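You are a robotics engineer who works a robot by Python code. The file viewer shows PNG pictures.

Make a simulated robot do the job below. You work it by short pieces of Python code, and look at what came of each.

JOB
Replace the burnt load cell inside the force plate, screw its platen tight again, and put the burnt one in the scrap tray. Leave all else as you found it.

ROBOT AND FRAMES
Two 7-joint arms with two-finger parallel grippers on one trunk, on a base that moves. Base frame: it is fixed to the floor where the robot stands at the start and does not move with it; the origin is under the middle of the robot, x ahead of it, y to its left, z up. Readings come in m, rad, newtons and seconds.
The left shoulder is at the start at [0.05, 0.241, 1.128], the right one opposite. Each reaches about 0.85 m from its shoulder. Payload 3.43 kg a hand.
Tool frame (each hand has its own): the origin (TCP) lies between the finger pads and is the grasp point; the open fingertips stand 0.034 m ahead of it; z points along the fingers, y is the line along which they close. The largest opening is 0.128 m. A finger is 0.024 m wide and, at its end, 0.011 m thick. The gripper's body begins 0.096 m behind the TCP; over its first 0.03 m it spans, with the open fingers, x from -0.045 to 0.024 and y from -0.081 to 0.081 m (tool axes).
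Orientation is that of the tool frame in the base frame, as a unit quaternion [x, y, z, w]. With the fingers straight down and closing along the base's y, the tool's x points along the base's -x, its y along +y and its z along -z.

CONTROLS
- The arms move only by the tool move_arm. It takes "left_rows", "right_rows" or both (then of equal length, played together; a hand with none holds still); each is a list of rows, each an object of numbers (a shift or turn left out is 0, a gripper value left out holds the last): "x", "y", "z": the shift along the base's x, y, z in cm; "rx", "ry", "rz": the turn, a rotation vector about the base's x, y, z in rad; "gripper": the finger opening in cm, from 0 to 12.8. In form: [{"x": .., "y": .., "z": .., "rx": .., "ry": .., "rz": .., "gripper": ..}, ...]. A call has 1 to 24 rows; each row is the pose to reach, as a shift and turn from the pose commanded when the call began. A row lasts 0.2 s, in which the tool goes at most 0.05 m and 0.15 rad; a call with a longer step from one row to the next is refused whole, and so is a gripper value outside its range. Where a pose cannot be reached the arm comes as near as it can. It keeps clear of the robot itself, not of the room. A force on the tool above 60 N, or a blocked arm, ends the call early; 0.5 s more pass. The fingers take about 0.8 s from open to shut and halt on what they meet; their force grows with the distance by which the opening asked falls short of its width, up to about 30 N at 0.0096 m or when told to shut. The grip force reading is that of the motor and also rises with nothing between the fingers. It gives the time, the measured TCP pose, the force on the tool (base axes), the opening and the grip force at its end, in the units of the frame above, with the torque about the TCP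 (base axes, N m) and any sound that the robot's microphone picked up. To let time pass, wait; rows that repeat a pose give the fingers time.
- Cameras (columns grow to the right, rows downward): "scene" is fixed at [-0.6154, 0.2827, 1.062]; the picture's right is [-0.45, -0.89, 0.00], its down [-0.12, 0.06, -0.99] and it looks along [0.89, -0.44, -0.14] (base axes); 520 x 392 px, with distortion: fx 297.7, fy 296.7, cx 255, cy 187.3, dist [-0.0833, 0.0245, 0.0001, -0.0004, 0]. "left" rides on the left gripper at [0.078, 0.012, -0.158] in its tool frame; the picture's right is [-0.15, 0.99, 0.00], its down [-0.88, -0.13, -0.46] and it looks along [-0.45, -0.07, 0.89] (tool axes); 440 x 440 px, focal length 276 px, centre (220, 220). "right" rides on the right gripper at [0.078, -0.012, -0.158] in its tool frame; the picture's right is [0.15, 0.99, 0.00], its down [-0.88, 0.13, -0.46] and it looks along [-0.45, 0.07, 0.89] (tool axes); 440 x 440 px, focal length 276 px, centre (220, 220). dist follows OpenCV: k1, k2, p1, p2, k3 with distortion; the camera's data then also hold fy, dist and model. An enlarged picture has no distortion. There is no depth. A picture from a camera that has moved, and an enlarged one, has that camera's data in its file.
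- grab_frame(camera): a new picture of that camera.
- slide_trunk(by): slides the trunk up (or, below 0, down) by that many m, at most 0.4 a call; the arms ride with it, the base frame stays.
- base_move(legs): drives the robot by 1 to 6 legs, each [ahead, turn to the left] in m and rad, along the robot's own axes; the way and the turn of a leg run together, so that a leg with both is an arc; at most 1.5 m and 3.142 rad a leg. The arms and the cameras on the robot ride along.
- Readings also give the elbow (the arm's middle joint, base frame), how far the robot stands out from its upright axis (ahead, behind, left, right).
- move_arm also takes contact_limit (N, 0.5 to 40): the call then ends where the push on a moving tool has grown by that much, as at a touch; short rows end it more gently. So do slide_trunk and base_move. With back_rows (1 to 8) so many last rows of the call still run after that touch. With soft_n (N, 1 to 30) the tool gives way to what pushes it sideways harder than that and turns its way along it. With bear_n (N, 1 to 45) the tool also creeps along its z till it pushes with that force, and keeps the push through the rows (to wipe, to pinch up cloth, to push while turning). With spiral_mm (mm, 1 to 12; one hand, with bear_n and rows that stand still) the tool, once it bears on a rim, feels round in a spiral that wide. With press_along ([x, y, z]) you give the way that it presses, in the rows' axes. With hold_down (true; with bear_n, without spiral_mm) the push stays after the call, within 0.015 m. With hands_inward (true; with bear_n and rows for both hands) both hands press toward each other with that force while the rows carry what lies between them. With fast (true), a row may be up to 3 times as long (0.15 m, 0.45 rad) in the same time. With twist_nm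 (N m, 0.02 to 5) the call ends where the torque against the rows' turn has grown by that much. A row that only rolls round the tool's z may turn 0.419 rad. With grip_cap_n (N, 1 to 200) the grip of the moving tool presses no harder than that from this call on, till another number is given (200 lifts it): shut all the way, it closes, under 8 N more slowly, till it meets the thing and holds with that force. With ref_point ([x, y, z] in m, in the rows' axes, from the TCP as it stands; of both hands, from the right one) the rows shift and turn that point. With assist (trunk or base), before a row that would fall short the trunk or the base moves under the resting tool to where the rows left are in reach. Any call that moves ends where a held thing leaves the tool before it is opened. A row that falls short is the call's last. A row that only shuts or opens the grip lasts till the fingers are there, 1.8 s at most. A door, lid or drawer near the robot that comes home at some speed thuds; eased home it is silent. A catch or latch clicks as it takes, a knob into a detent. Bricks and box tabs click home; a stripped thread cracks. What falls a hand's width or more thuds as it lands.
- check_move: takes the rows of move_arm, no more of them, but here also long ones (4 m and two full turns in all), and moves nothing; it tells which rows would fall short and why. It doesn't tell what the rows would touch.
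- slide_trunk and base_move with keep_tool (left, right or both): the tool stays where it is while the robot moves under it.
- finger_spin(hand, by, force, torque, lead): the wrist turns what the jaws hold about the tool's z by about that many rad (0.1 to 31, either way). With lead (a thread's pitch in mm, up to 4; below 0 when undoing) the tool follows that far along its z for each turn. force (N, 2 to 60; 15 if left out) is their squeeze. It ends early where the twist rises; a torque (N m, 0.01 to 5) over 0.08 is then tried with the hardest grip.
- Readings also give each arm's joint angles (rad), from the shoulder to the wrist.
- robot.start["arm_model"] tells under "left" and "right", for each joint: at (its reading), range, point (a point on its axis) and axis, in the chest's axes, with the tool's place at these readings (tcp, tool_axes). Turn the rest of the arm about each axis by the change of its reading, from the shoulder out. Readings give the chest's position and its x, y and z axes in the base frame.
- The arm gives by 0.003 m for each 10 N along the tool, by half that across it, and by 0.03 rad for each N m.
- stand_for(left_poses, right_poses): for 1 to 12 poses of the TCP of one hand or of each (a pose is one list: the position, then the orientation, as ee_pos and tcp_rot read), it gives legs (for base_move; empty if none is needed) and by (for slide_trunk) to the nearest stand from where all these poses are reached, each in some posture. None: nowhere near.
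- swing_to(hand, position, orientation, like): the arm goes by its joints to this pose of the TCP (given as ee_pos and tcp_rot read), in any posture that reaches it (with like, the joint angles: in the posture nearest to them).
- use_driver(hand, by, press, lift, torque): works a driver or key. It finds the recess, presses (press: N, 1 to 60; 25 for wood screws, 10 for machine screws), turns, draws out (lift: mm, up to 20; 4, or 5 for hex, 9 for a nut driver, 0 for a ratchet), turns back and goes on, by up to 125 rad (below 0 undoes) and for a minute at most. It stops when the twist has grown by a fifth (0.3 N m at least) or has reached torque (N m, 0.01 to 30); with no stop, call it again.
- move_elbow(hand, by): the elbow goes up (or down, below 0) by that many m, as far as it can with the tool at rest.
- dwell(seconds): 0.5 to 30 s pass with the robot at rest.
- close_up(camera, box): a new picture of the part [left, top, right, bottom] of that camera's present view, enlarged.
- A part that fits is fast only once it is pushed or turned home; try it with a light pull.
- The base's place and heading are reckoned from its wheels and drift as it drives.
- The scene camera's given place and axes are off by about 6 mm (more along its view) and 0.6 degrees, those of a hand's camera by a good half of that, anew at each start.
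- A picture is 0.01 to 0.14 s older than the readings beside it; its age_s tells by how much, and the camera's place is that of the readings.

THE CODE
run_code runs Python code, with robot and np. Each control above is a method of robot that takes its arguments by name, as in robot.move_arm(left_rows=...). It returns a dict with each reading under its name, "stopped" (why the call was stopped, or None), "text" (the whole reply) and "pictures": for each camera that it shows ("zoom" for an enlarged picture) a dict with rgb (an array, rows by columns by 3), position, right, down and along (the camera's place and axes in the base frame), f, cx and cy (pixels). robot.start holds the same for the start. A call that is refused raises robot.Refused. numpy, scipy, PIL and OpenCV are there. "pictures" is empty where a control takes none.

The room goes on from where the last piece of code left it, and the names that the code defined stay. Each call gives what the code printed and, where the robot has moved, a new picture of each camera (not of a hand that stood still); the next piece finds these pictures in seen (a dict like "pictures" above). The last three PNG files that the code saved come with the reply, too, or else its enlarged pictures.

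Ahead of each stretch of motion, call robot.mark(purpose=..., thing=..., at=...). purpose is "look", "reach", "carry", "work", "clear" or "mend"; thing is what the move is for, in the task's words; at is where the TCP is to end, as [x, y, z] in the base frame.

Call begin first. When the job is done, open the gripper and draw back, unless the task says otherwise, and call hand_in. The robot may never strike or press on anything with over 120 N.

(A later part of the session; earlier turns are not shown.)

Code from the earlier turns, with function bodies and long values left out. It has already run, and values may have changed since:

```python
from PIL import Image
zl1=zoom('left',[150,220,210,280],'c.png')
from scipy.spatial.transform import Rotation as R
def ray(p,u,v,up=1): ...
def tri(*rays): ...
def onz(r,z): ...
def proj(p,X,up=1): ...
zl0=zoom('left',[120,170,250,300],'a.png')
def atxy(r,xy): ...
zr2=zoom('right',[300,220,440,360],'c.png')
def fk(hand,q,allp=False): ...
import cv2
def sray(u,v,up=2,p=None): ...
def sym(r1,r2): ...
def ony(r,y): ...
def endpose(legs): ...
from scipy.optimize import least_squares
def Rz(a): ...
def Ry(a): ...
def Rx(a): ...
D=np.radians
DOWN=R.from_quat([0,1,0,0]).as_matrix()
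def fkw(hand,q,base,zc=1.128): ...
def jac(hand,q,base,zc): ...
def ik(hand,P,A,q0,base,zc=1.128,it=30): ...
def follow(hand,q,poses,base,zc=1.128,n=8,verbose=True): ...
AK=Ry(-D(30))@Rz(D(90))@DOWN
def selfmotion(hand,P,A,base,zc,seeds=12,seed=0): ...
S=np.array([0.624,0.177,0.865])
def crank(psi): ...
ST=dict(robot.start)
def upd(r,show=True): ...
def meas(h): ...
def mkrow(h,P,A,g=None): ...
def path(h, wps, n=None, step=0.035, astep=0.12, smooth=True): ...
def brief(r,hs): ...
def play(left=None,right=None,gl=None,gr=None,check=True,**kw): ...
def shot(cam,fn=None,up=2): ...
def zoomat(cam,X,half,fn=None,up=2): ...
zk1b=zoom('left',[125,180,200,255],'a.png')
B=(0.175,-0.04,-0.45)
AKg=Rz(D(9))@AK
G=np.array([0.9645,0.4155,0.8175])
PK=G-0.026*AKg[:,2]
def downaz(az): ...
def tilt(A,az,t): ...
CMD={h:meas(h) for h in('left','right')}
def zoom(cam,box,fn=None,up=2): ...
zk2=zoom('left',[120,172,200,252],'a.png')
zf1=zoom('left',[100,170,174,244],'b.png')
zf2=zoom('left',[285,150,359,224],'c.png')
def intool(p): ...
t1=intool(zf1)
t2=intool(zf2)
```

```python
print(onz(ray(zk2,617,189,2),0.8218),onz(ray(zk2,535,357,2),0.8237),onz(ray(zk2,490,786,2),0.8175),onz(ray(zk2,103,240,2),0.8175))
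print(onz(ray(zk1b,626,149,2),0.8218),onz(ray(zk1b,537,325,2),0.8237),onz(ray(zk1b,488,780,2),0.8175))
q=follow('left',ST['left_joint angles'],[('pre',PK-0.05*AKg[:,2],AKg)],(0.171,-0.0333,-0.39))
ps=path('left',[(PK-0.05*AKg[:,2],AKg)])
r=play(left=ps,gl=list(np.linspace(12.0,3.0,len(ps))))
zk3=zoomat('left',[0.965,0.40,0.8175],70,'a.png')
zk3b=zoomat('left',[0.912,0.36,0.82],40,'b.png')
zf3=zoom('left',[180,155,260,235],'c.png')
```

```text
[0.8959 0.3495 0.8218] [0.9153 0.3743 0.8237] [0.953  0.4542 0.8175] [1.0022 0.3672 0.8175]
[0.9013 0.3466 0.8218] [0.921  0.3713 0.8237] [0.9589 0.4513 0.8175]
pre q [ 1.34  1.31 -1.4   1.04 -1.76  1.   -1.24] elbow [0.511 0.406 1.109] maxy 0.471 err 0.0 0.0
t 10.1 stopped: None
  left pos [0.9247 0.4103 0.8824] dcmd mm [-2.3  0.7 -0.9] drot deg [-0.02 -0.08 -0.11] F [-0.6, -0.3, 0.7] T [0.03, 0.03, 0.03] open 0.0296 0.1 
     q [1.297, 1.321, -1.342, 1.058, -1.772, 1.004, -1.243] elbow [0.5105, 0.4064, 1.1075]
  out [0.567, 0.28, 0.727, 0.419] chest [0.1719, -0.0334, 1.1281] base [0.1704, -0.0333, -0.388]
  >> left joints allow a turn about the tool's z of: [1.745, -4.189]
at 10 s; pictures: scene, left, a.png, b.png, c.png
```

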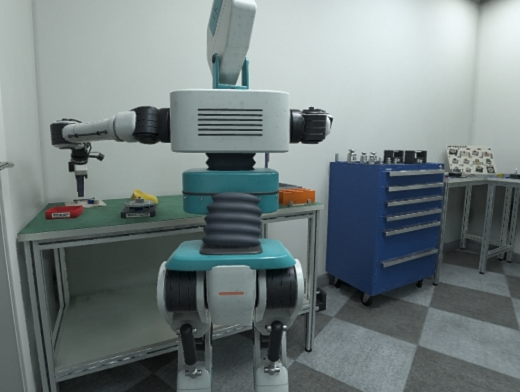

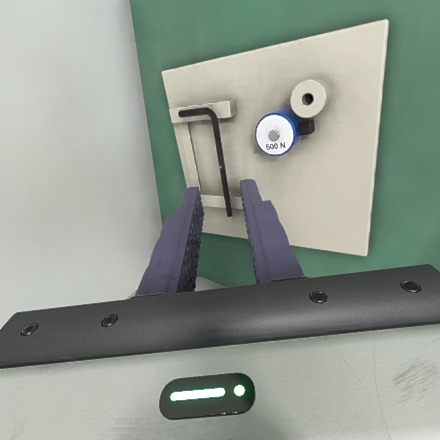

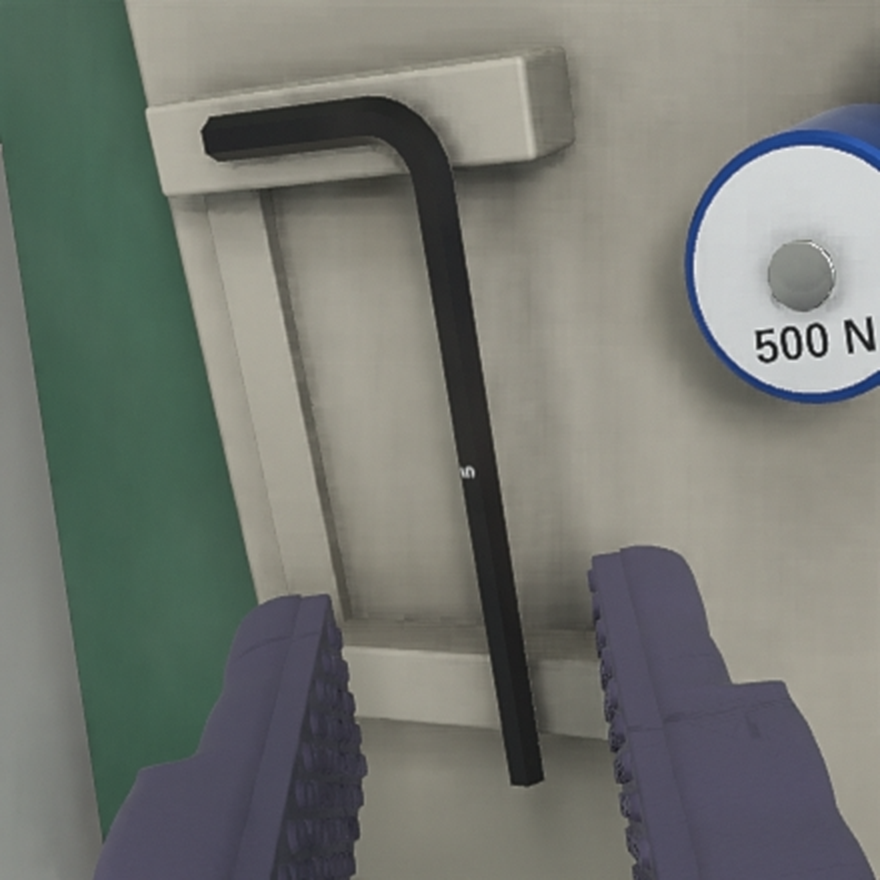

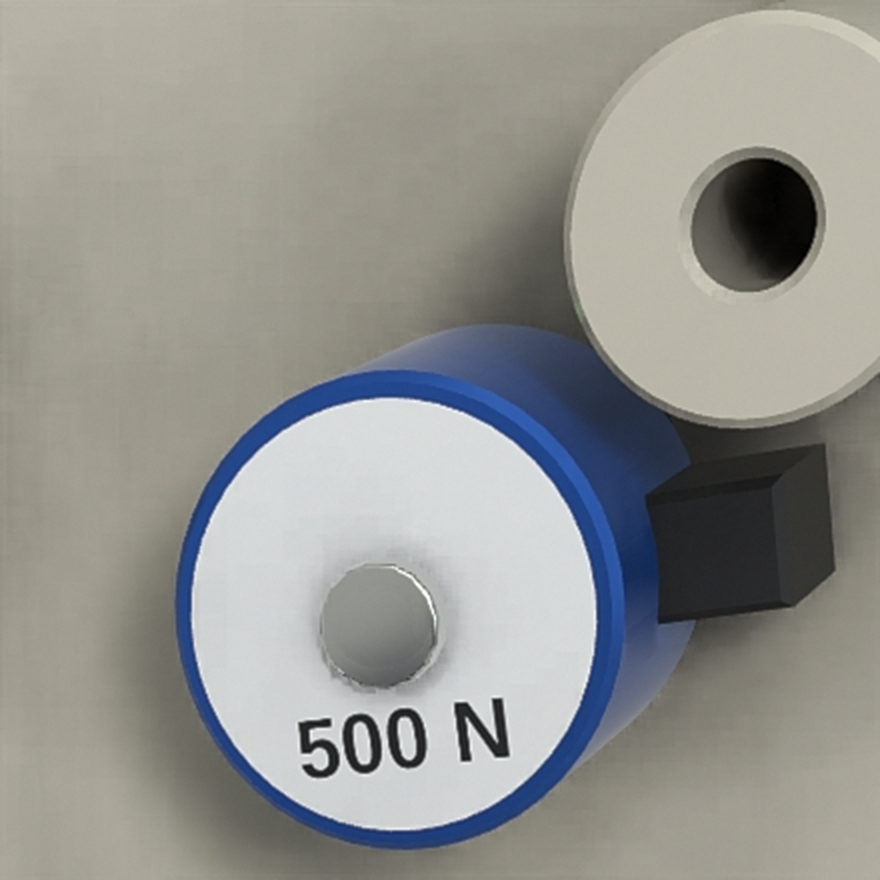

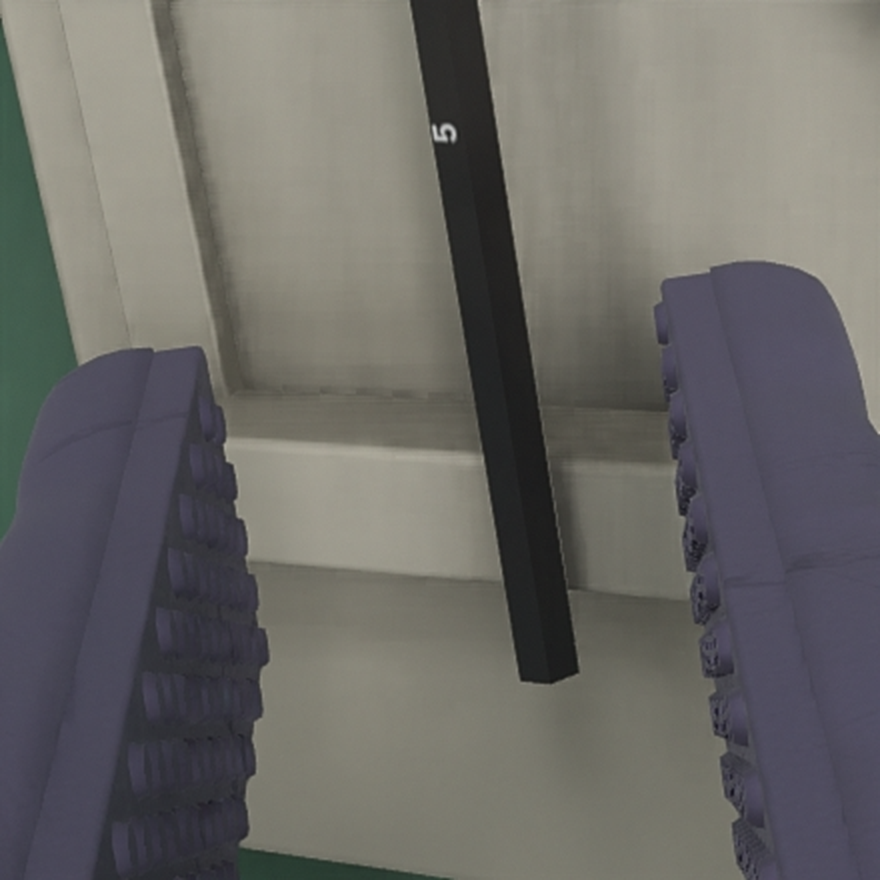

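```python
STOPS={}; OBS=[]; FOBS=[]
def addstop(name,p,pre=False,tcp=None,hand=None):
    STOPS[name]=dict(hand=hand or p['cam'],tcp=tcp or p['tcp'],cam=(np.array(p['position']),R.from_matrix(np.c_[p['right'],p['down'],p['along']]).as_matrix()),pre=pre,q=p.get('q'),cmd=p.get('cmd'),chest=np.array(ST['chest position']))
def obs(stop,p,up=2,sig=2.5,**pts):
    for n,uv in pts.items(): OBS.append((stop,n,(uv[0]/up-p['cx'])/p['f'],(uv[1]/up-p['cy'])/p['f'],sig/up/p['f']))
def fobs(p,sx,sy,uv,up=2,sig=3):
    FOBS.append((p['cam'],p['open'],sx,sy,(uv[0]/up-p['cx'])/p['f'],(uv[1]/up-p['cy'])/p['f'],sig/up/p['f']))
def nominal(h):
    ts=[];rs=[]
    for s in STOPS.values():
        P,A=s['tcp']; t=A.T@(s['cam'][0]-P); Rm=A.T@s['cam'][1]
        if s['hand']!=h:
            M=np.diag([1,-1,1]); t=M@t; Rm=M@Rm@np.diag([-1,1,1])
        ts.append(t); rs.append(Rm)
    return np.mean(ts,0),R.from_matrix(rs).mean().as_matrix()
def fused(s,NOM):
    t,Rm=NOM[s['hand']]; A2=s['cam'][1]@Rm.T; A=R.from_matrix([A2,s['tcp'][1]]).mean().as_matrix()
    return (s['tcp'][0]+s['cam'][0]-A@t)/2,A
PTS={}; CAL={}; EXTRA=[]
def BA(verbose=True):
    global NOM,POSE,DRIFT,FG
    NOM={h:nominal(h) for h in('left','right')}
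    sn=[n for n in STOPS if any(o[0]==n for o in OBS)]; pri={n:fused(STOPS[n],NOM) for n in sn}
    pn=sorted({o[1] for o in OBS})
    for n in pn:
        if n not in PTS:
            o=[o for o in OBS if o[1]==n][-1]; c=STOPS[o[0]]['cam']; PTS[n]=onz((c[0],c[1]@[o[2],o[3],1]),0.83)
    x0=np.r_[np.zeros(18+6*len(sn)),np.concatenate([PTS[n] for n in pn])]
    def unpack(x):
        cal={h:(NOM[h][0]+x[6*i:6*i+3],R.from_rotvec(x[6*i+3:6*i+6]).as_matrix()@NOM[h][1]) for i,h in enumerate(('left','right'))}
        pose={}; dd=x[18:18+6*len(sn)].reshape(-1,6); Rs=R.from_rotvec(dd[:,3:]).as_matrix()
        for i,n in enumerate(sn):
            P=pri[n][0]+dd[i,:3]; A=Rs[i]@pri[n][1]
            if STOPS[n]['pre']: c=np.array([0.17,0,0]); Q=Rz(x[14]); P=Q@(P-c)+c+[x[12],x[13],0]; A=Q@A
            pose[n]=(P,A)
        pts=dict(zip(pn,x[18+6*len(sn):].reshape(-1,3)))
        return cal,pose,pts,dd
    def res(x):
        cal,pose,pts,dd=unpack(x); out=[]
        for s,n,u,v,sg in OBS:
            P,A=pose[s]; t,Rm=cal[STOPS[s]['hand']]; c=Rm.T@(A.T@(pts[n]-P)-t); out+=[(c[0]/c[2]-u)/sg,(c[1]/c[2]-v)/sg]
        for h,op,sx,sy,u,v,sg in FOBS:
            t,Rm=cal[h]; c=Rm.T@(np.array([sx*(0.0115+x[15]),sy*(op/2+0.0005+x[16]),0.034+x[17]])-t); out+=[(c[0]/c[2]-u)/sg,(c[1]/c[2]-v)/sg]
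        ex=[e for f in EXTRA for e in f(pts)]
        return np.r_[out,ex,x[:12]/np.tile([.003]*3+[.006]*3,2),x[12:15]/[.004,.004,.01],x[15:18]/[.0006,.0006,.0005],(dd/([.0006]*3+[.0012]*3)).ravel(),[(pts[n][2]-0.83)/0.1 for n in pn]]
    s=least_squares(res,x0,x_scale=0.001,loss='soft_l1',f_scale=2)
    cal,POSE,pts,dd=unpack(s.x); PTS.update(pts); CAL.update(cal); DRIFT=s.x[12:15]; FG=s.x[15:18]
    sd=np.sqrt(np.diag(np.linalg.inv(s.jac.T@s.jac)))
    if verbose:
        for i,h in enumerate(('left','right')): print(h,'dt mm',(s.x[6*i:6*i+3]*1e3).round(1),(sd[6*i:6*i+3]*1e3).round(1),'dr deg',np.degrees(s.x[6*i+3:6*i+6]).round(2),np.degrees(sd[6*i+3:6*i+6]).round(2))
        print('drift',DRIFT,'fg',FG,'rms',np.sqrt(np.mean(s.fun[:2*len(OBS)]**2)))
        for i,o in enumerate(OBS+FOBS):
            if np.hypot(*s.fun[2*i:2*i+2])>2.5: print('  bad',o[:4],s.fun[2*i:2*i+2].round(1))
        for i,n in enumerate(pn): print(' ',n,pts[n],(sd[18+6*len(sn)+3*i:][:3]*1e3).round(1))
S0=robot.start
addstop('l0',zl0,True,(np.array(S0['left_ee_pos']),R.from_quat(S0['left_tcp_rot']).as_matrix()),'left')
addstop('r0',zr2,True,(np.array(S0['right_ee_pos']),R.from_quat(S0['right_tcp_rot']).as_matrix()),'right')
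addstop('k1',zk1b,True,(np.array([0.7406,0.2889,0.9657]),R.from_rotvec(D([0.06,-0.1,0.1])).as_matrix()@AK),'left')
addstop('k2',zk2); addstop('k3',zk3)
zrf1=zoom('right',[90,150,164,224],'a.png'); zrf2=zoom('right',[280,175,354,249],'b.png'); addstop('r1',zrf1)
obs('k1',zk1b,stand=(626,149),button=(537,325),five=(352,493),rRf1=(315,134),rRf2=(345,214),rRb1=(29,175),rLb1=(241,660),rLb2=(269,726),rLf1=(526,657),rLf2=(551,728),rRd1=(371,104),rRd2=(400,178),kend=(488,779))
obs('k2',zk2,stand=(617,189),button=(535,357),five=(364,516),rRf1=(329,178),rRf2=(357,251),rRb1=(60,214),rLb1=(260,674),rLb2=(285,736),rLf1=(527,671),rLf2=(550,738),rRd1=(381,150),rRd2=(408,220),kend=(490,785),ktip=(104,240))
obs('k3',zk3,five=(466,472),rRf1=(524,57),rRf2=(533,159),rRb1=(146,108),rRd1=(566,46),rRd2=(574,143),ktip=(210,138))
obs('k3',zk3b,stand=(752,226),button=(377,627))
obs('k3',zf3,five=(444,133))
fobs(zf1,1,-1,(415,305));fobs(zf1,-1,-1,(513,630));fobs(zf2,1,1,(261,249));fobs(zf2,-1,1,(264,598));fobs(zf3,1,-1,(202,346));fobs(zf3,1,1,(662,280))
BA(); print(NOM)
```

```text
left dt mm [ 2.3 -1.4 -2.8] [0.8 0.7 0.9] dr deg [-0.14  0.33  0.12] [0.18 0.22 0.1 ]
right dt mm [-0. -0.  0.] [3. 3. 3.] dr deg [-0. -0. -0.] [0.34 0.34 0.34]
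drift [-0.0036  0.0012  0.0035] fg [0.0002 0.0004 0.0001] rms 0.3072842098441586
  button [0.9128 0.3679 0.8288] [1.1 0.8 1.8]
  five [0.9578 0.3995 0.8253] [1.6 1.2 2.2]
  kend [0.9355 0.4354 0.8358] [53.1 40.5 48.3]
  ktip [0.9977 0.3605 0.8231] [2.3 1.1 2.7]
  rLb1 [1.0062 0.4417 0.813 ] [70.3 44.3 55.9]
  rLb2 [0.9891 0.443  0.8254] [66.  43.9 52.7]
  rLf1 [0.945  0.4303 0.8142] [54.2 39.1 51.7]
  rLf2 [0.9404 0.4394 0.8174] [54.5 41.6 52.2]
  rRb1 [1.0103 0.3585 0.8199] [2.4 1.1 2.6]
  rRd1 [0.9523 0.3489 0.8087] [1.4 0.9 2.1]
  rRd2 [0.9517 0.3602 0.8076] [1.5 0.9 2.2]
  rRf1 [0.9525 0.3489 0.8194] [1.5 0.9 2.1]
  rRf2 [0.9517 0.3604 0.8187] [1.5 0.9 2.1]
  stand [0.8932 0.3436 0.8273] [0.9 0.7 1.7]
{'left': (array([ 0.0769,  0.0121, -0.1586]), array([[-0.1474, -0.8802, -0.4511],
       [ 0.9891, -0.1308, -0.0679],
       [ 0.0008, -0.4562,  0.8899]])), 'right': (array([ 0.0769, -0.0121, -0.1586]), array([[ 0.1474, -0.8802, -0.4511],
       [ 0.9891,  0.1308,  0.0679],
       [-0.0008, -0.4562,  0.8899]]))}
at 10 s; pictures: a.png, b.png
```

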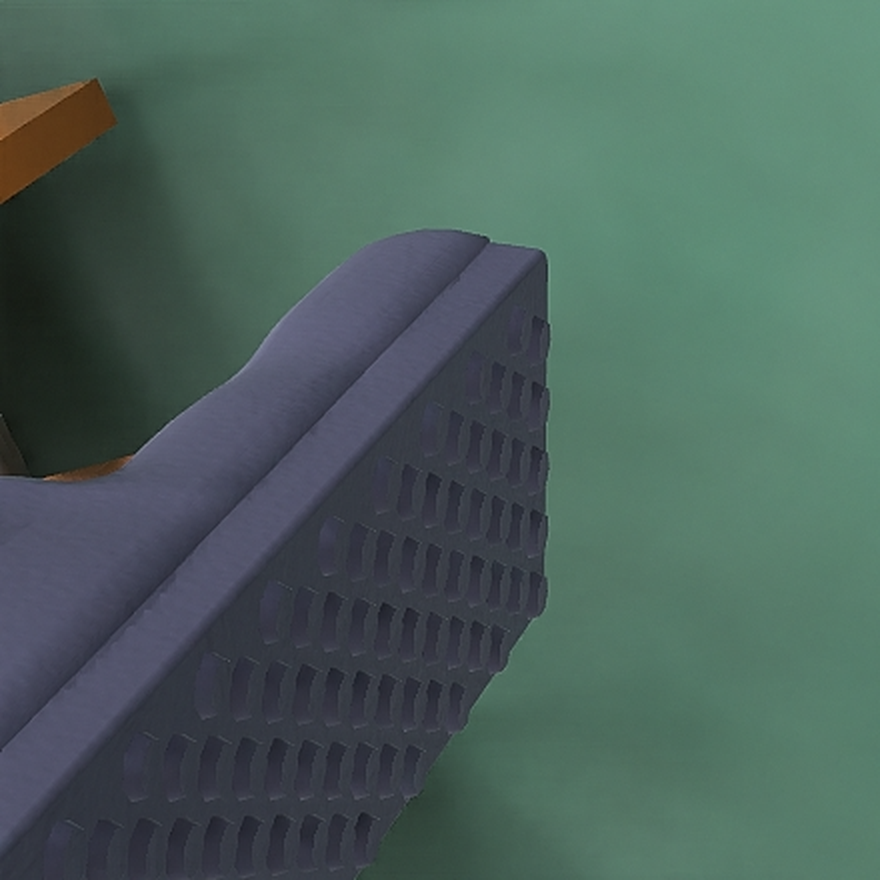

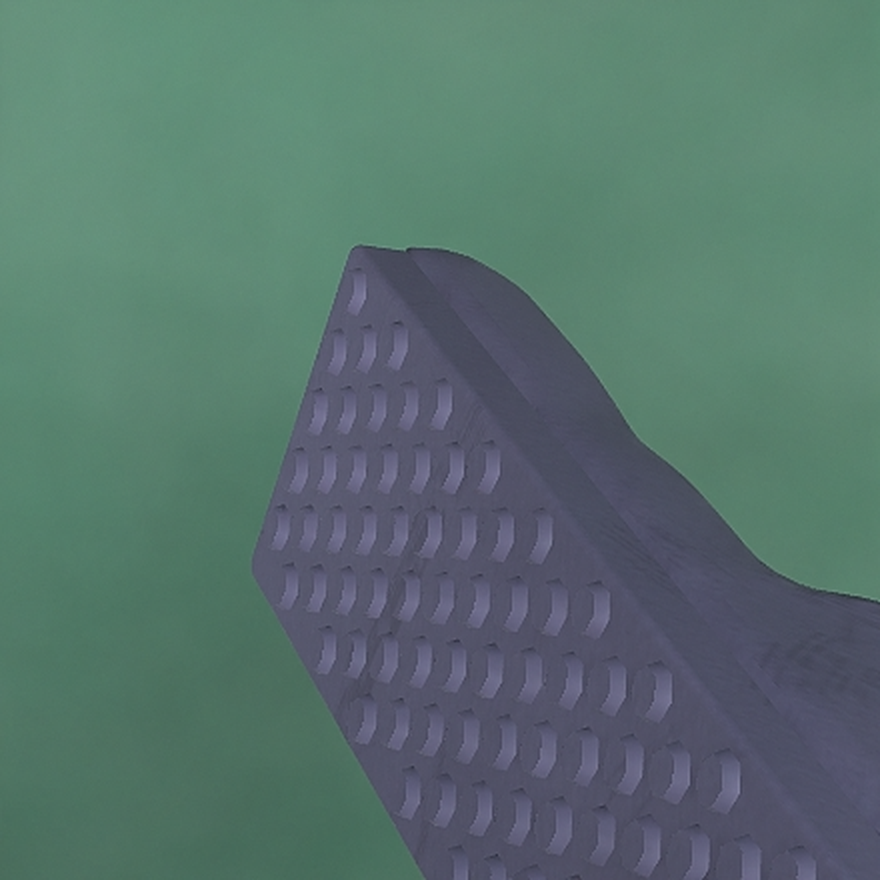

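```python
fobs(zrf1,1,-1,(547,251));fobs(zrf1,-1,-1,(544,606));fobs(zrf2,1,1,(355,243));fobs(zrf2,-1,1,(251,571))
EXTRA.append(lambda p:[(p[n][2]-p['rRf1'][2])/0.0002 for n in('rRf2','rRb1','rLb1','rLb2','rLf1','rLf2')]+[(p['five'][2]-p['rRf1'][2]-0.0053)/0.0002,(p['five'][2]-p['kend'][2]-0.0025)/0.0002,(p['five'][2]-p['ktip'][2]-0.0025)/0.0002,(p['rRd1'][2]-p['rRd2'][2])/0.0002])
BA()
def cal(p,stop=None,tool=False):
    h=p['cam']; t,Rm=CAL[h]
    if tool: P,A=np.zeros(3),np.eye(3)
    elif stop in POSE: P,A=POSE[stop]
    else: P,A=fused(dict(hand=h,tcp=p['tcp'],cam=(np.array(p['position']),R.from_matrix(np.c_[p['right'],p['down'],p['along']]).as_matrix())),NOM)
    o=dict(p); o['position']=P+A@t; M=A@Rm; o['right'],o['down'],o['along']=M.T; o['P']=P; o['A']=A
    return o
zc=PTS['five'][2]-0.0025
c3=cal(zk3,'k3'); cf=cal(zf3,'k3')
a1=onz(ray(c3,440,220,2),zc); a2=onz(ray(cf,546,660,2),zc); a3=onz(ray(cf,445,10,2),zc)
s1=onz(ray(c3,230,135,2),zc); s2=onz(ray(c3,350,120,2),zc)
print(a1,a3,a2,np.degrees(np.arctan2(*(a2-a1)[1::-1])),s1,s2,np.degrees(np.arctan2(*(s1-s2)[1::-1])))
print('end',onz(ray(cf,549,678,2),zc),'railL inner',onz(ray(cf,470,452,2),zc-0.0025),onz(ray(cf,480,578,2),zc-0.0025))
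print(POSE['k3'][0]-CMD['left'][0], np.degrees(R.from_matrix(POSE['k3'][1]@CMD['left'][1].T).as_rotvec()))
print('fk',fkw('left',ST['left_joint angles'],(0.172,-0.0334,-0.3917),1.1281)[0]-CMD['left'][0])
```

```text
left dt mm [ 2.2 -1.5 -2.8] [0.8 0.7 0.9] dr deg [-0.18  0.35  0.1 ] [0.17 0.21 0.1 ]
right dt mm [ 2.1 -1.4 -0.7] [1.1 1.2 0.9] dr deg [0.04 0.11 0.09] [0.28 0.31 0.13]
drift [-0.0036  0.0012  0.0035] fg [0.0003 0.0003 0.0001] rms 0.3609874449583545
  button [0.913  0.368  0.8284] [1.  0.8 1.7]
  five [0.9584 0.3999 0.8243] [1.4 1.1 2. ]
  kend [0.9506 0.4469 0.8218] [1.5 1.4 2. ]
  ktip [0.9987 0.3609 0.8218] [1.8 0.9 2. ]
  rLb1 [0.9983 0.4367 0.819 ] [1.7 1.3 2. ]
  rLb2 [0.9967 0.4481 0.819 ] [1.7 1.4 2. ]
  rLf1 [0.9396 0.4264 0.819 ] [1.4 1.2 2. ]
  rLf2 [0.9385 0.4379 0.819 ] [1.4 1.3 2. ]
  rRb1 [1.011  0.3587 0.819 ] [1.8 0.9 2. ]
  rRd1 [0.953  0.3492 0.8077] [1.4 0.8 2. ]
  rRd2 [0.9515 0.3601 0.8076] [1.3 0.9 2. ]
  rRf1 [0.9527 0.3489 0.819 ] [1.4 0.8 2. ]
  rRf2 [0.9514 0.3602 0.8189] [1.4 0.9 2. ]
  stand [0.8934 0.3436 0.8269] [0.9 0.7 1.6]
[0.9632 0.3681 0.8218] [0.9595 0.3911 0.8218] [0.9507 0.4455 0.8218] 99.21545527746605 [0.9952 0.3604 0.8218] [0.9761 0.3571 0.8218] 9.603574341797342
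end [0.9504 0.4472 0.8218] railL inner [0.9592 0.4292 0.8193] [0.9583 0.4409 0.8193]
[-0.0021  0.0003 -0.0014] [-0.0583 -0.0678 -0.1293]
fk [-0.0014 -0.0005 -0.0013]
at 10 s; pictures: none, as the robot has not moved
```

```python
CMD['left']=(CMD['left'][0]+[-0.0018,0,-0.0013],R.from_rotvec(D([-0.05,-0.06,-0.12])).as_matrix()@CMD['left'][1])
AKg=Rz(D(9.2))@AK
BEND=np.array([0.9653,0.3553,0.8218]); G=BEND-0.058*AKg[:,0]
def keypose(d,off=0.0018): return G-off*AKg[:,1]-(0.034-d)*AKg[:,2]
robot.mark(purpose='reach',thing='hex key',at=[float(v) for v in keypose(0.008)])
ps=path('left',[(keypose(-0.012),AKg),(keypose(0.0),AKg)],n=5)
r=play(left=ps,gl=[2.2,1.6,1.25,1.25,1.25])
zk4=zoom('left',[150,70,310,230],'a.png')
zf4=zoom('left',[180,150,260,230],'b.png')
zs4=zoom('scene',[62,182,112,215],'c.png')
```

```text
t 11.5 stopped: None
  left pos [0.9419 0.4102 0.8532] dcmd mm [1.1 0.1 1.1] drot deg [-0.06 -0.03  0.11] F [0.1, -0.3, 0.5] T [-0.01, 0.0, -0.03] open 0.0131 0.0 
     q [1.255, 1.23, -1.346, 0.909, -1.745, 0.941, -1.293] elbow [0.5263, 0.3896, 1.0929]
  out [0.576, 0.28, 0.731, 0.419] chest [0.1719, -0.0334, 1.1281] base [0.1704, -0.0333, -0.388]
  >> left joints allow a turn about the tool's z of: [1.745, -4.189]
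at 12 s; pictures: scene, left, a.png, b.png, c.png
```

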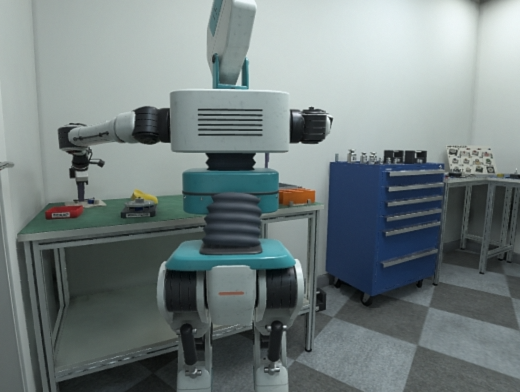

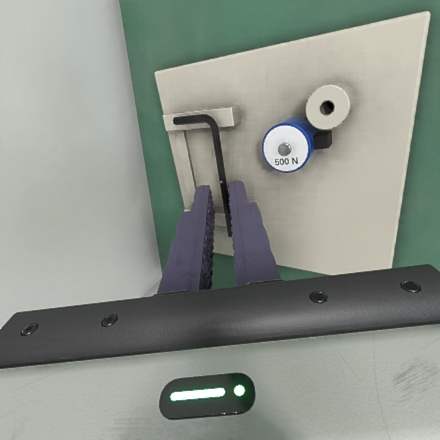

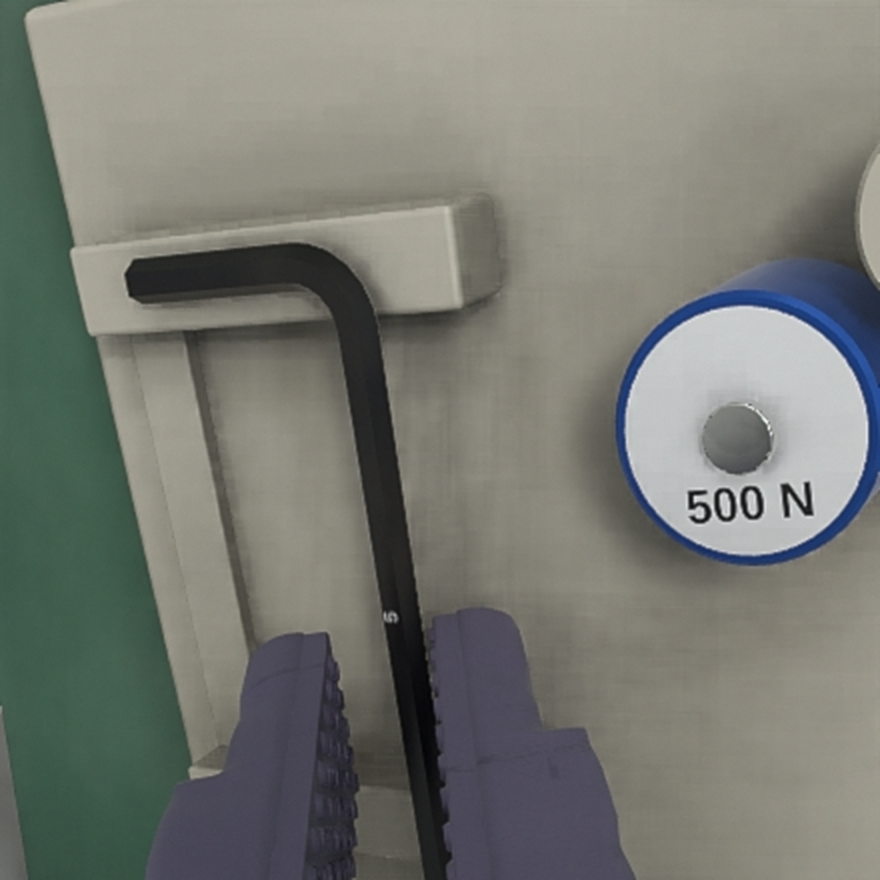

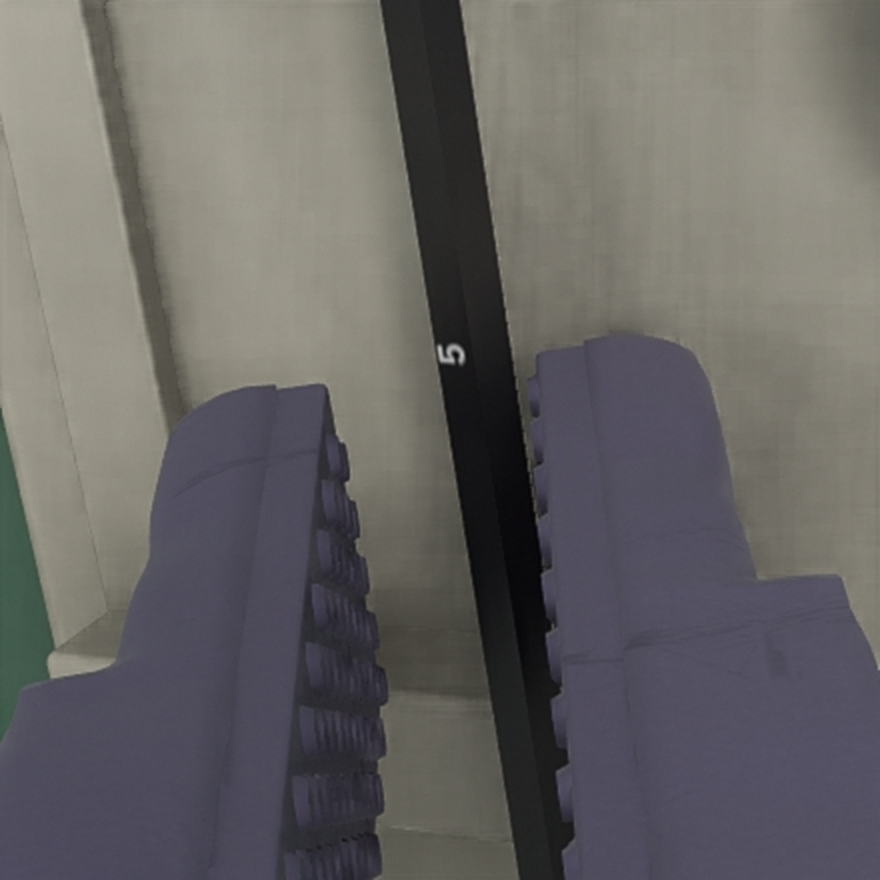

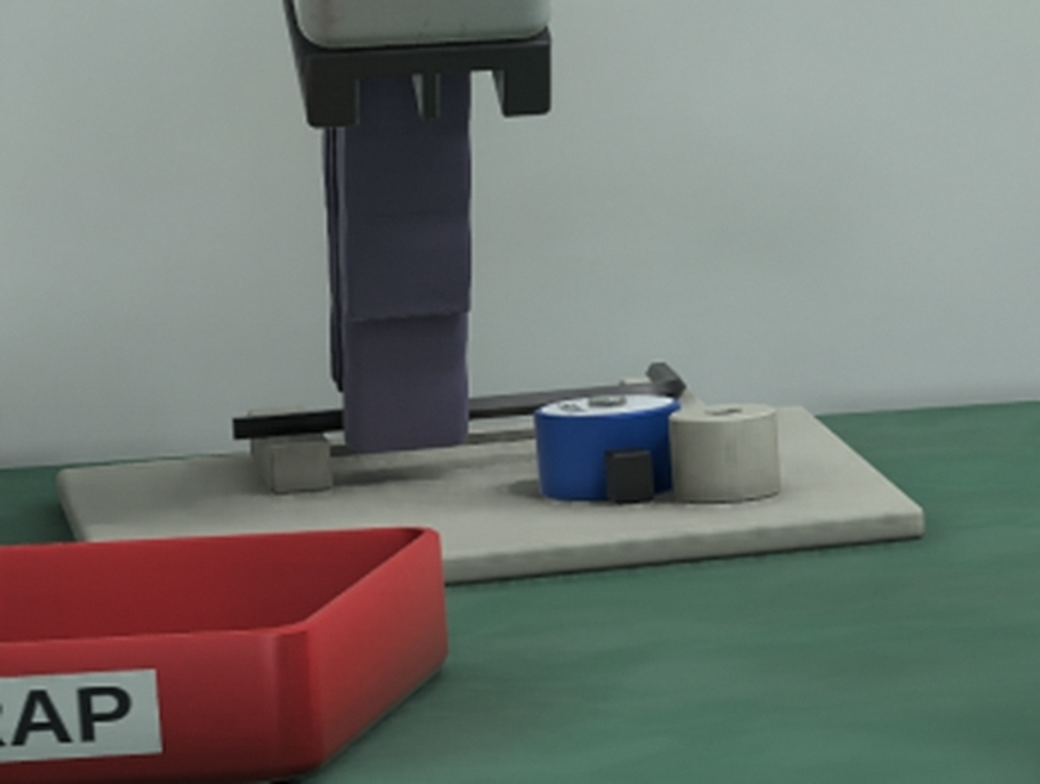

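```python
addstop('k4',zk4)
obs('k4',zk4,button=(736,440),rRf1=(450,206),rRf2=(459,309),rRb1=(71,248),rRd1=(493,194),rRd2=(501,291)); obs('k4',zf4,five=(452,354))
fobs(zf4,1,-1,(326,384));fobs(zf4,1,1,(537,352))
ps=[(keypose(d),AKg) for d in (0.002,0.004,0.0055,0.0067,0.0077,0.0086,0.0094,0.010)]
r=play(left=ps,contact_limit=2.5)
print('d',0.034-(G-meas('left')[0])@AKg[:,2])
zs5=zoom('scene',[62,182,112,215],'c.png'); zf5=zoom('left',[180,150,260,230],'b.png')
```

```text
t 13.8 stopped: stopped in row 8 (left hand): the force on the tool changed by as much as was asked; the commanded pose now lies on the row's line, as far along as the tool got
  left pos [0.9457 0.4097 0.8464] dcmd mm [-0.  -1.2  2.9] drot deg [ 0.03 -0.1   0.13] F [-0.2, 0.7, 0.0] T [0.01, 0.0, 0.01] open 0.0131 0.0 
     q [1.244, 1.206, -1.344, 0.869, -1.737, 0.927, -1.312] elbow [0.5327, 0.3863, 1.092]
  out [0.58, 0.28, 0.733, 0.419] chest [0.1719, -0.0334, 1.1281] base [0.1704, -0.0333, -0.388]
  >> left joints allow a turn about the tool's z of: [1.571, -4.363]
  >> stopped in row 8 (left hand): the force on the tool changed by as much as was asked; the commanded pose now lies on the row's line, as far along as the tool got
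d 0.007370607974405353
at 14 s; pictures: scene, left, c.png, b.png
```

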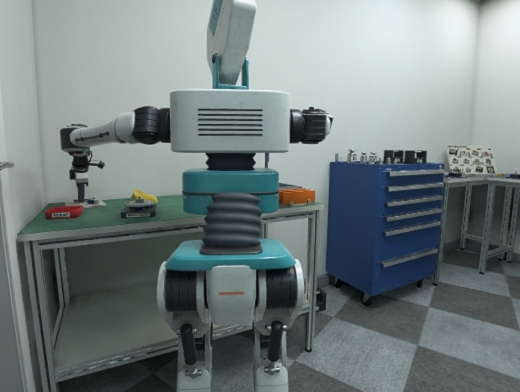

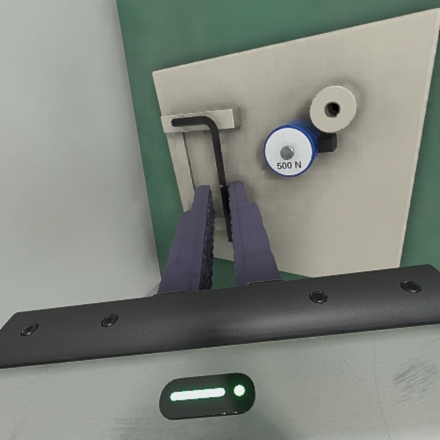

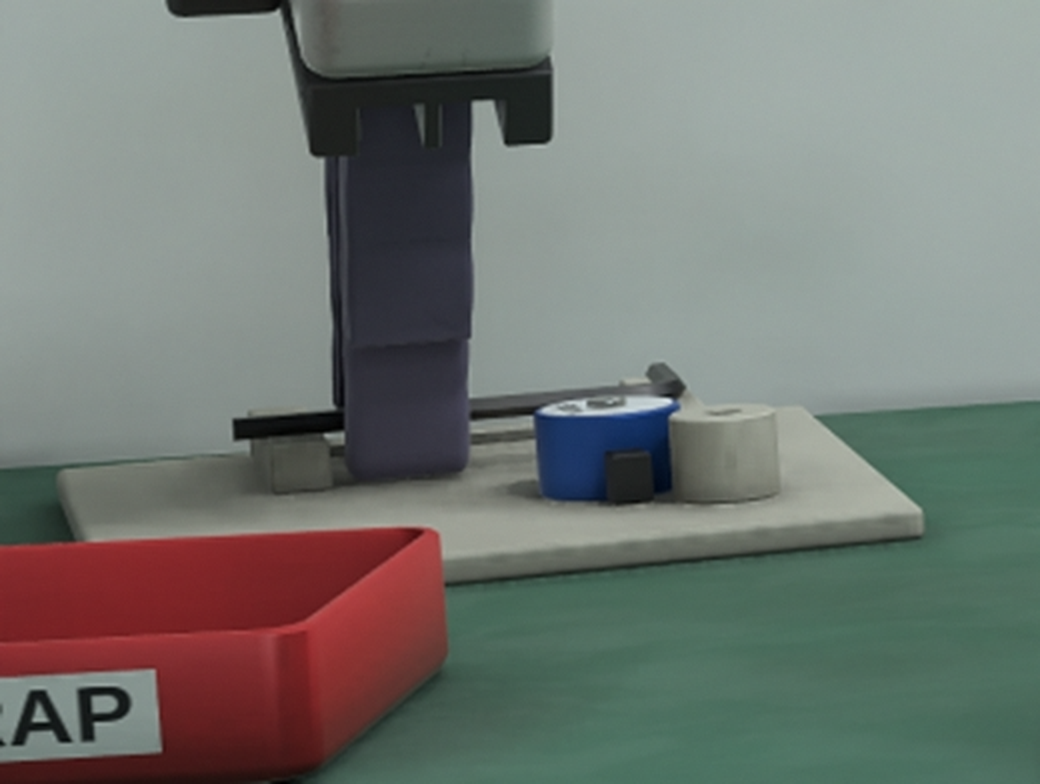

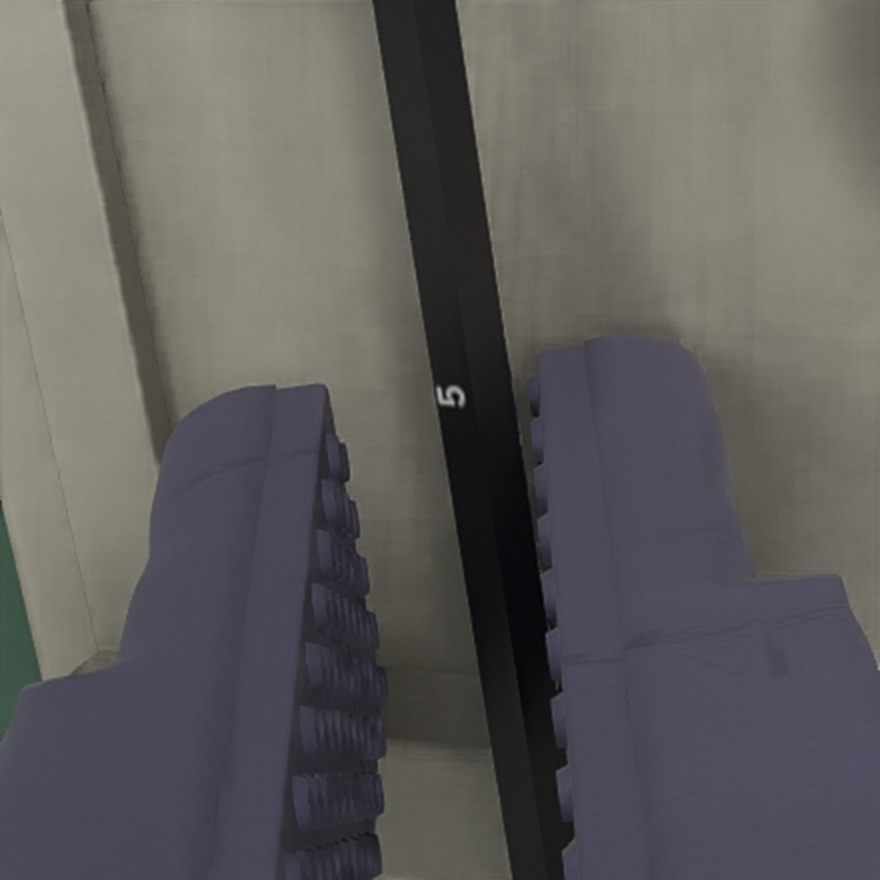

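```python
CMD['left']=(keypose(0.0081),AKg); PKEY=CMD['left'][0].copy()
r=play(left=[CMD['left']],gl=0)
zf6=zoom('left',[150,70,310,230],'a.png')
robot.mark(purpose='carry',thing='hex key',at=[0.57,0.21,0.91])
r=play(left=path('left',[(PKEY+[-0.005,0,0.02],AKg),(PKEY+[-0.04,-0.015,0.06],AKg)],n=4))
zf7=zoom('left',[150,70,310,230],'b.png')
def enh(p,fn,box=None,up=2,g=0.5,hi=None):
    a=p['rgb'].astype(float)
    if box: a=a[box[1]:box[3],box[0]:box[2]]
    a=np.clip(a/(hi or 255),0,1)**g*255
    im=Image.fromarray(a.astype(np.uint8)); im=im.resize((im.width*up,im.height*up),Image.BICUBIC); im.save(fn); return im
def ortho(p,c,half,fn=None,n=880,g=1,hi=255):
    # top view of plane z=c[2]; picture up = +x, right = -y
    s=(np.arange(n)+0.5-n/2)/(n/2)*half; X=np.stack([c[0]-s[:,None]+0*s[None],c[1]-s[None]+0*s[:,None],c[2]+np.zeros((n,n))],-1)-p['position']
    z=X@p['along']; u=p['cx']+p['f']*(X@p['right'])/z-0.5; v=p['cy']+p['f']*(X@p['down'])/z-0.5
    im=cv2.remap(p['rgb'],u.astype(np.float32),v.astype(np.float32),cv2.INTER_CUBIC)
    im=(np.clip(im/hi,0,1)**g*255).astype(np.uint8)
    if fn: Image.fromarray(im).save(fn)
    return im
ortho(zl1,onz(ray(zl1,426,575,2),0.868),0.007,'c.png',hi=90,g=0.8);
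```

```text
t 14.5 stopped: None
  left pos [0.9456 0.4099 0.8462] dcmd mm [ 0.8 -0.8  1.1] drot deg [ 0.03 -0.1   0.13] F [0.1, 0.1, 0.7] T [0.0, -0.02, 0.01] open 0.0042 30.0 
     q [1.244, 1.206, -1.344, 0.867, -1.737, 0.927, -1.312] elbow [0.5327, 0.3863, 1.092]
  out [0.577, 0.28, 0.731, 0.419] chest [0.1719, -0.0334, 1.1281] base [0.1704, -0.0333, -0.388]
  >> left_mean force: [0.23, -0.01, 0.05]
  >> right_mean force: [0.14, -0.07, 0.49]
  >> left joints allow a turn about the tool's z of: [1.571, -4.363]
t 15.8 stopped: None
  left pos [0.9062 0.3955 0.9059] dcmd mm [ 1.4 -0.2  0.8] drot deg [ 0.03 -0.1   0.13] F [0.3, 0.4, -1.3] T [0.05, 0.05, -0.03] open 0.0038 30.1 
     q [1.318, 1.393, -1.318, 1.222, -1.826, 1.075, -1.136] elbow [0.491, 0.4214, 1.1131]
  out [0.545, 0.28, 0.702, 0.419] chest [0.1719, -0.0334, 1.1281] base [0.1704, -0.0333, -0.388]
  >> left joints allow a turn about the tool's z of: [1.745, -4.014]
at 16 s; pictures: scene, left, a.png, b.png, c.png
```

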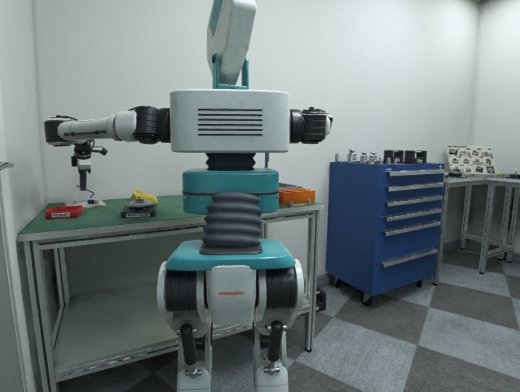

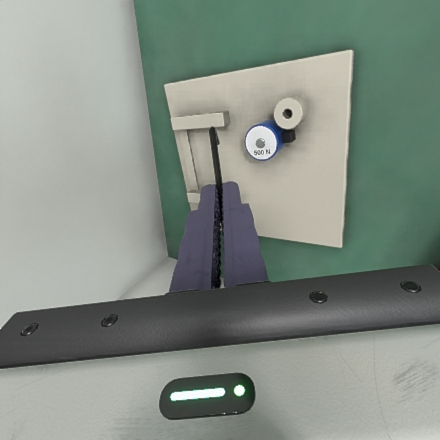

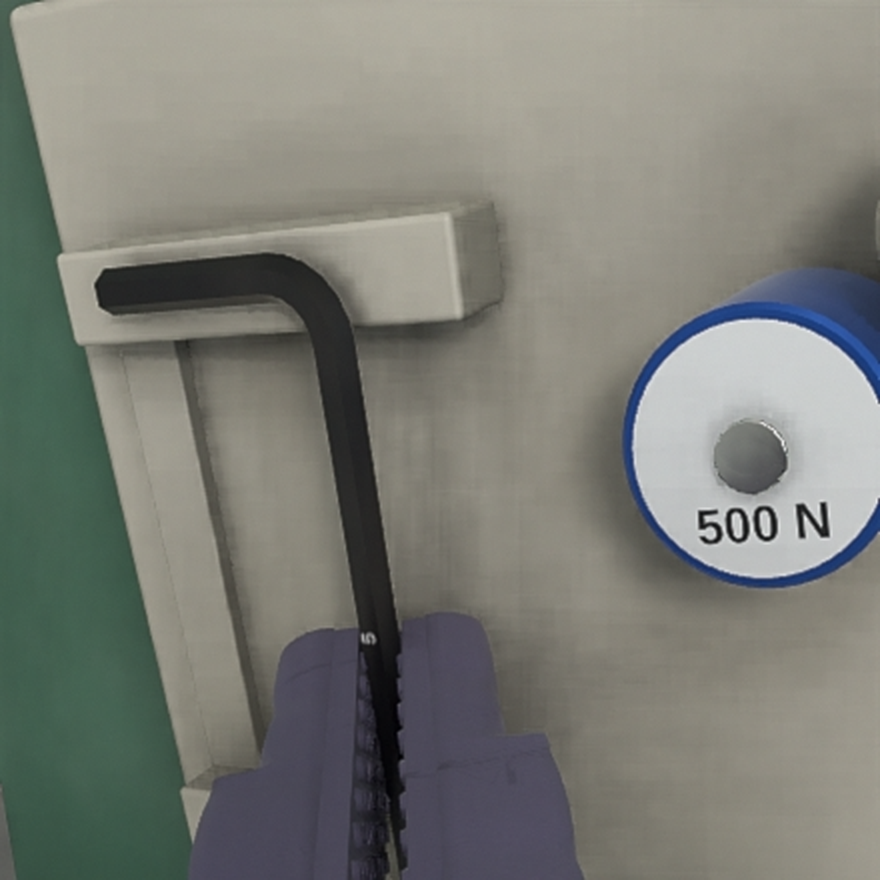

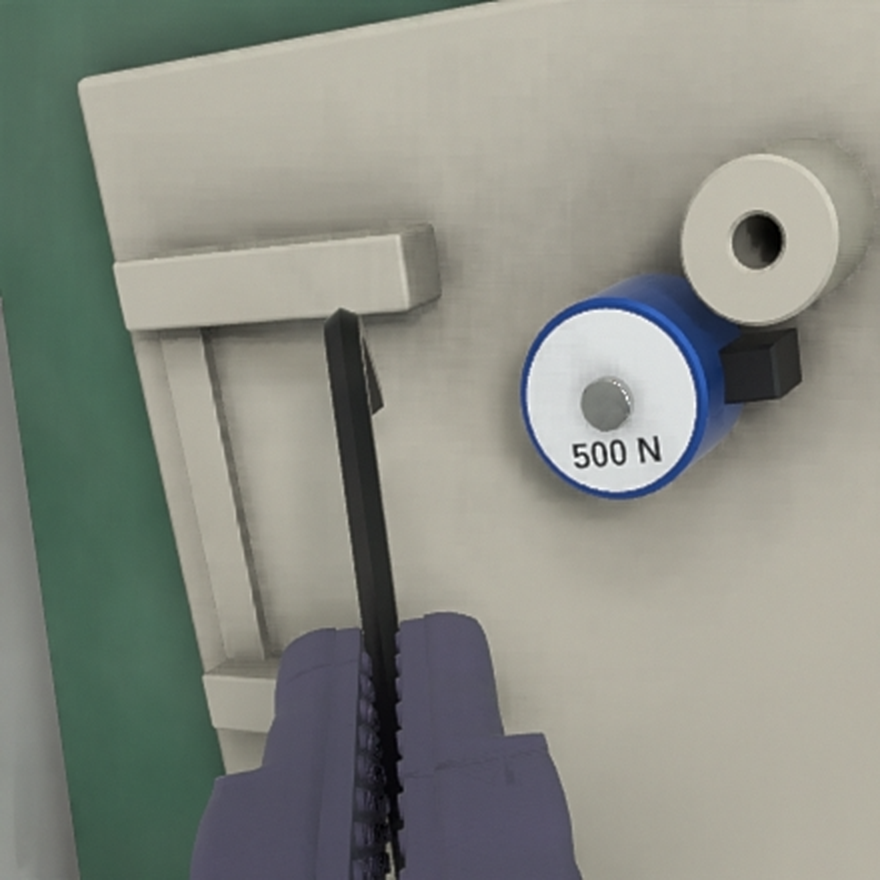

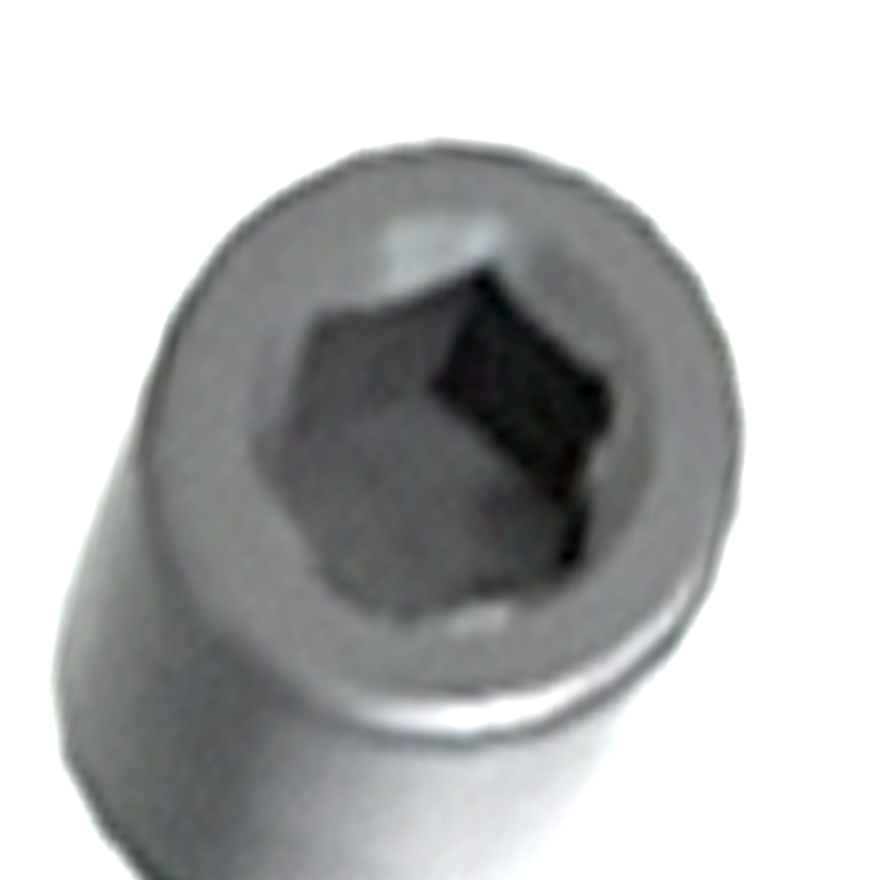

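```python
zs7=zoom('scene',[62,175,112,212],'a.png')
zf8=zoom('left',[180,110,260,190]); enh(zf8,'b.png',hi=160,g=0.7)
zf9=zoom('left',[180,170,300,290]); enh(zf9,'c.png',hi=160,g=0.7)
```

```text
at 16 s; pictures: a.png, b.png, c.png
```

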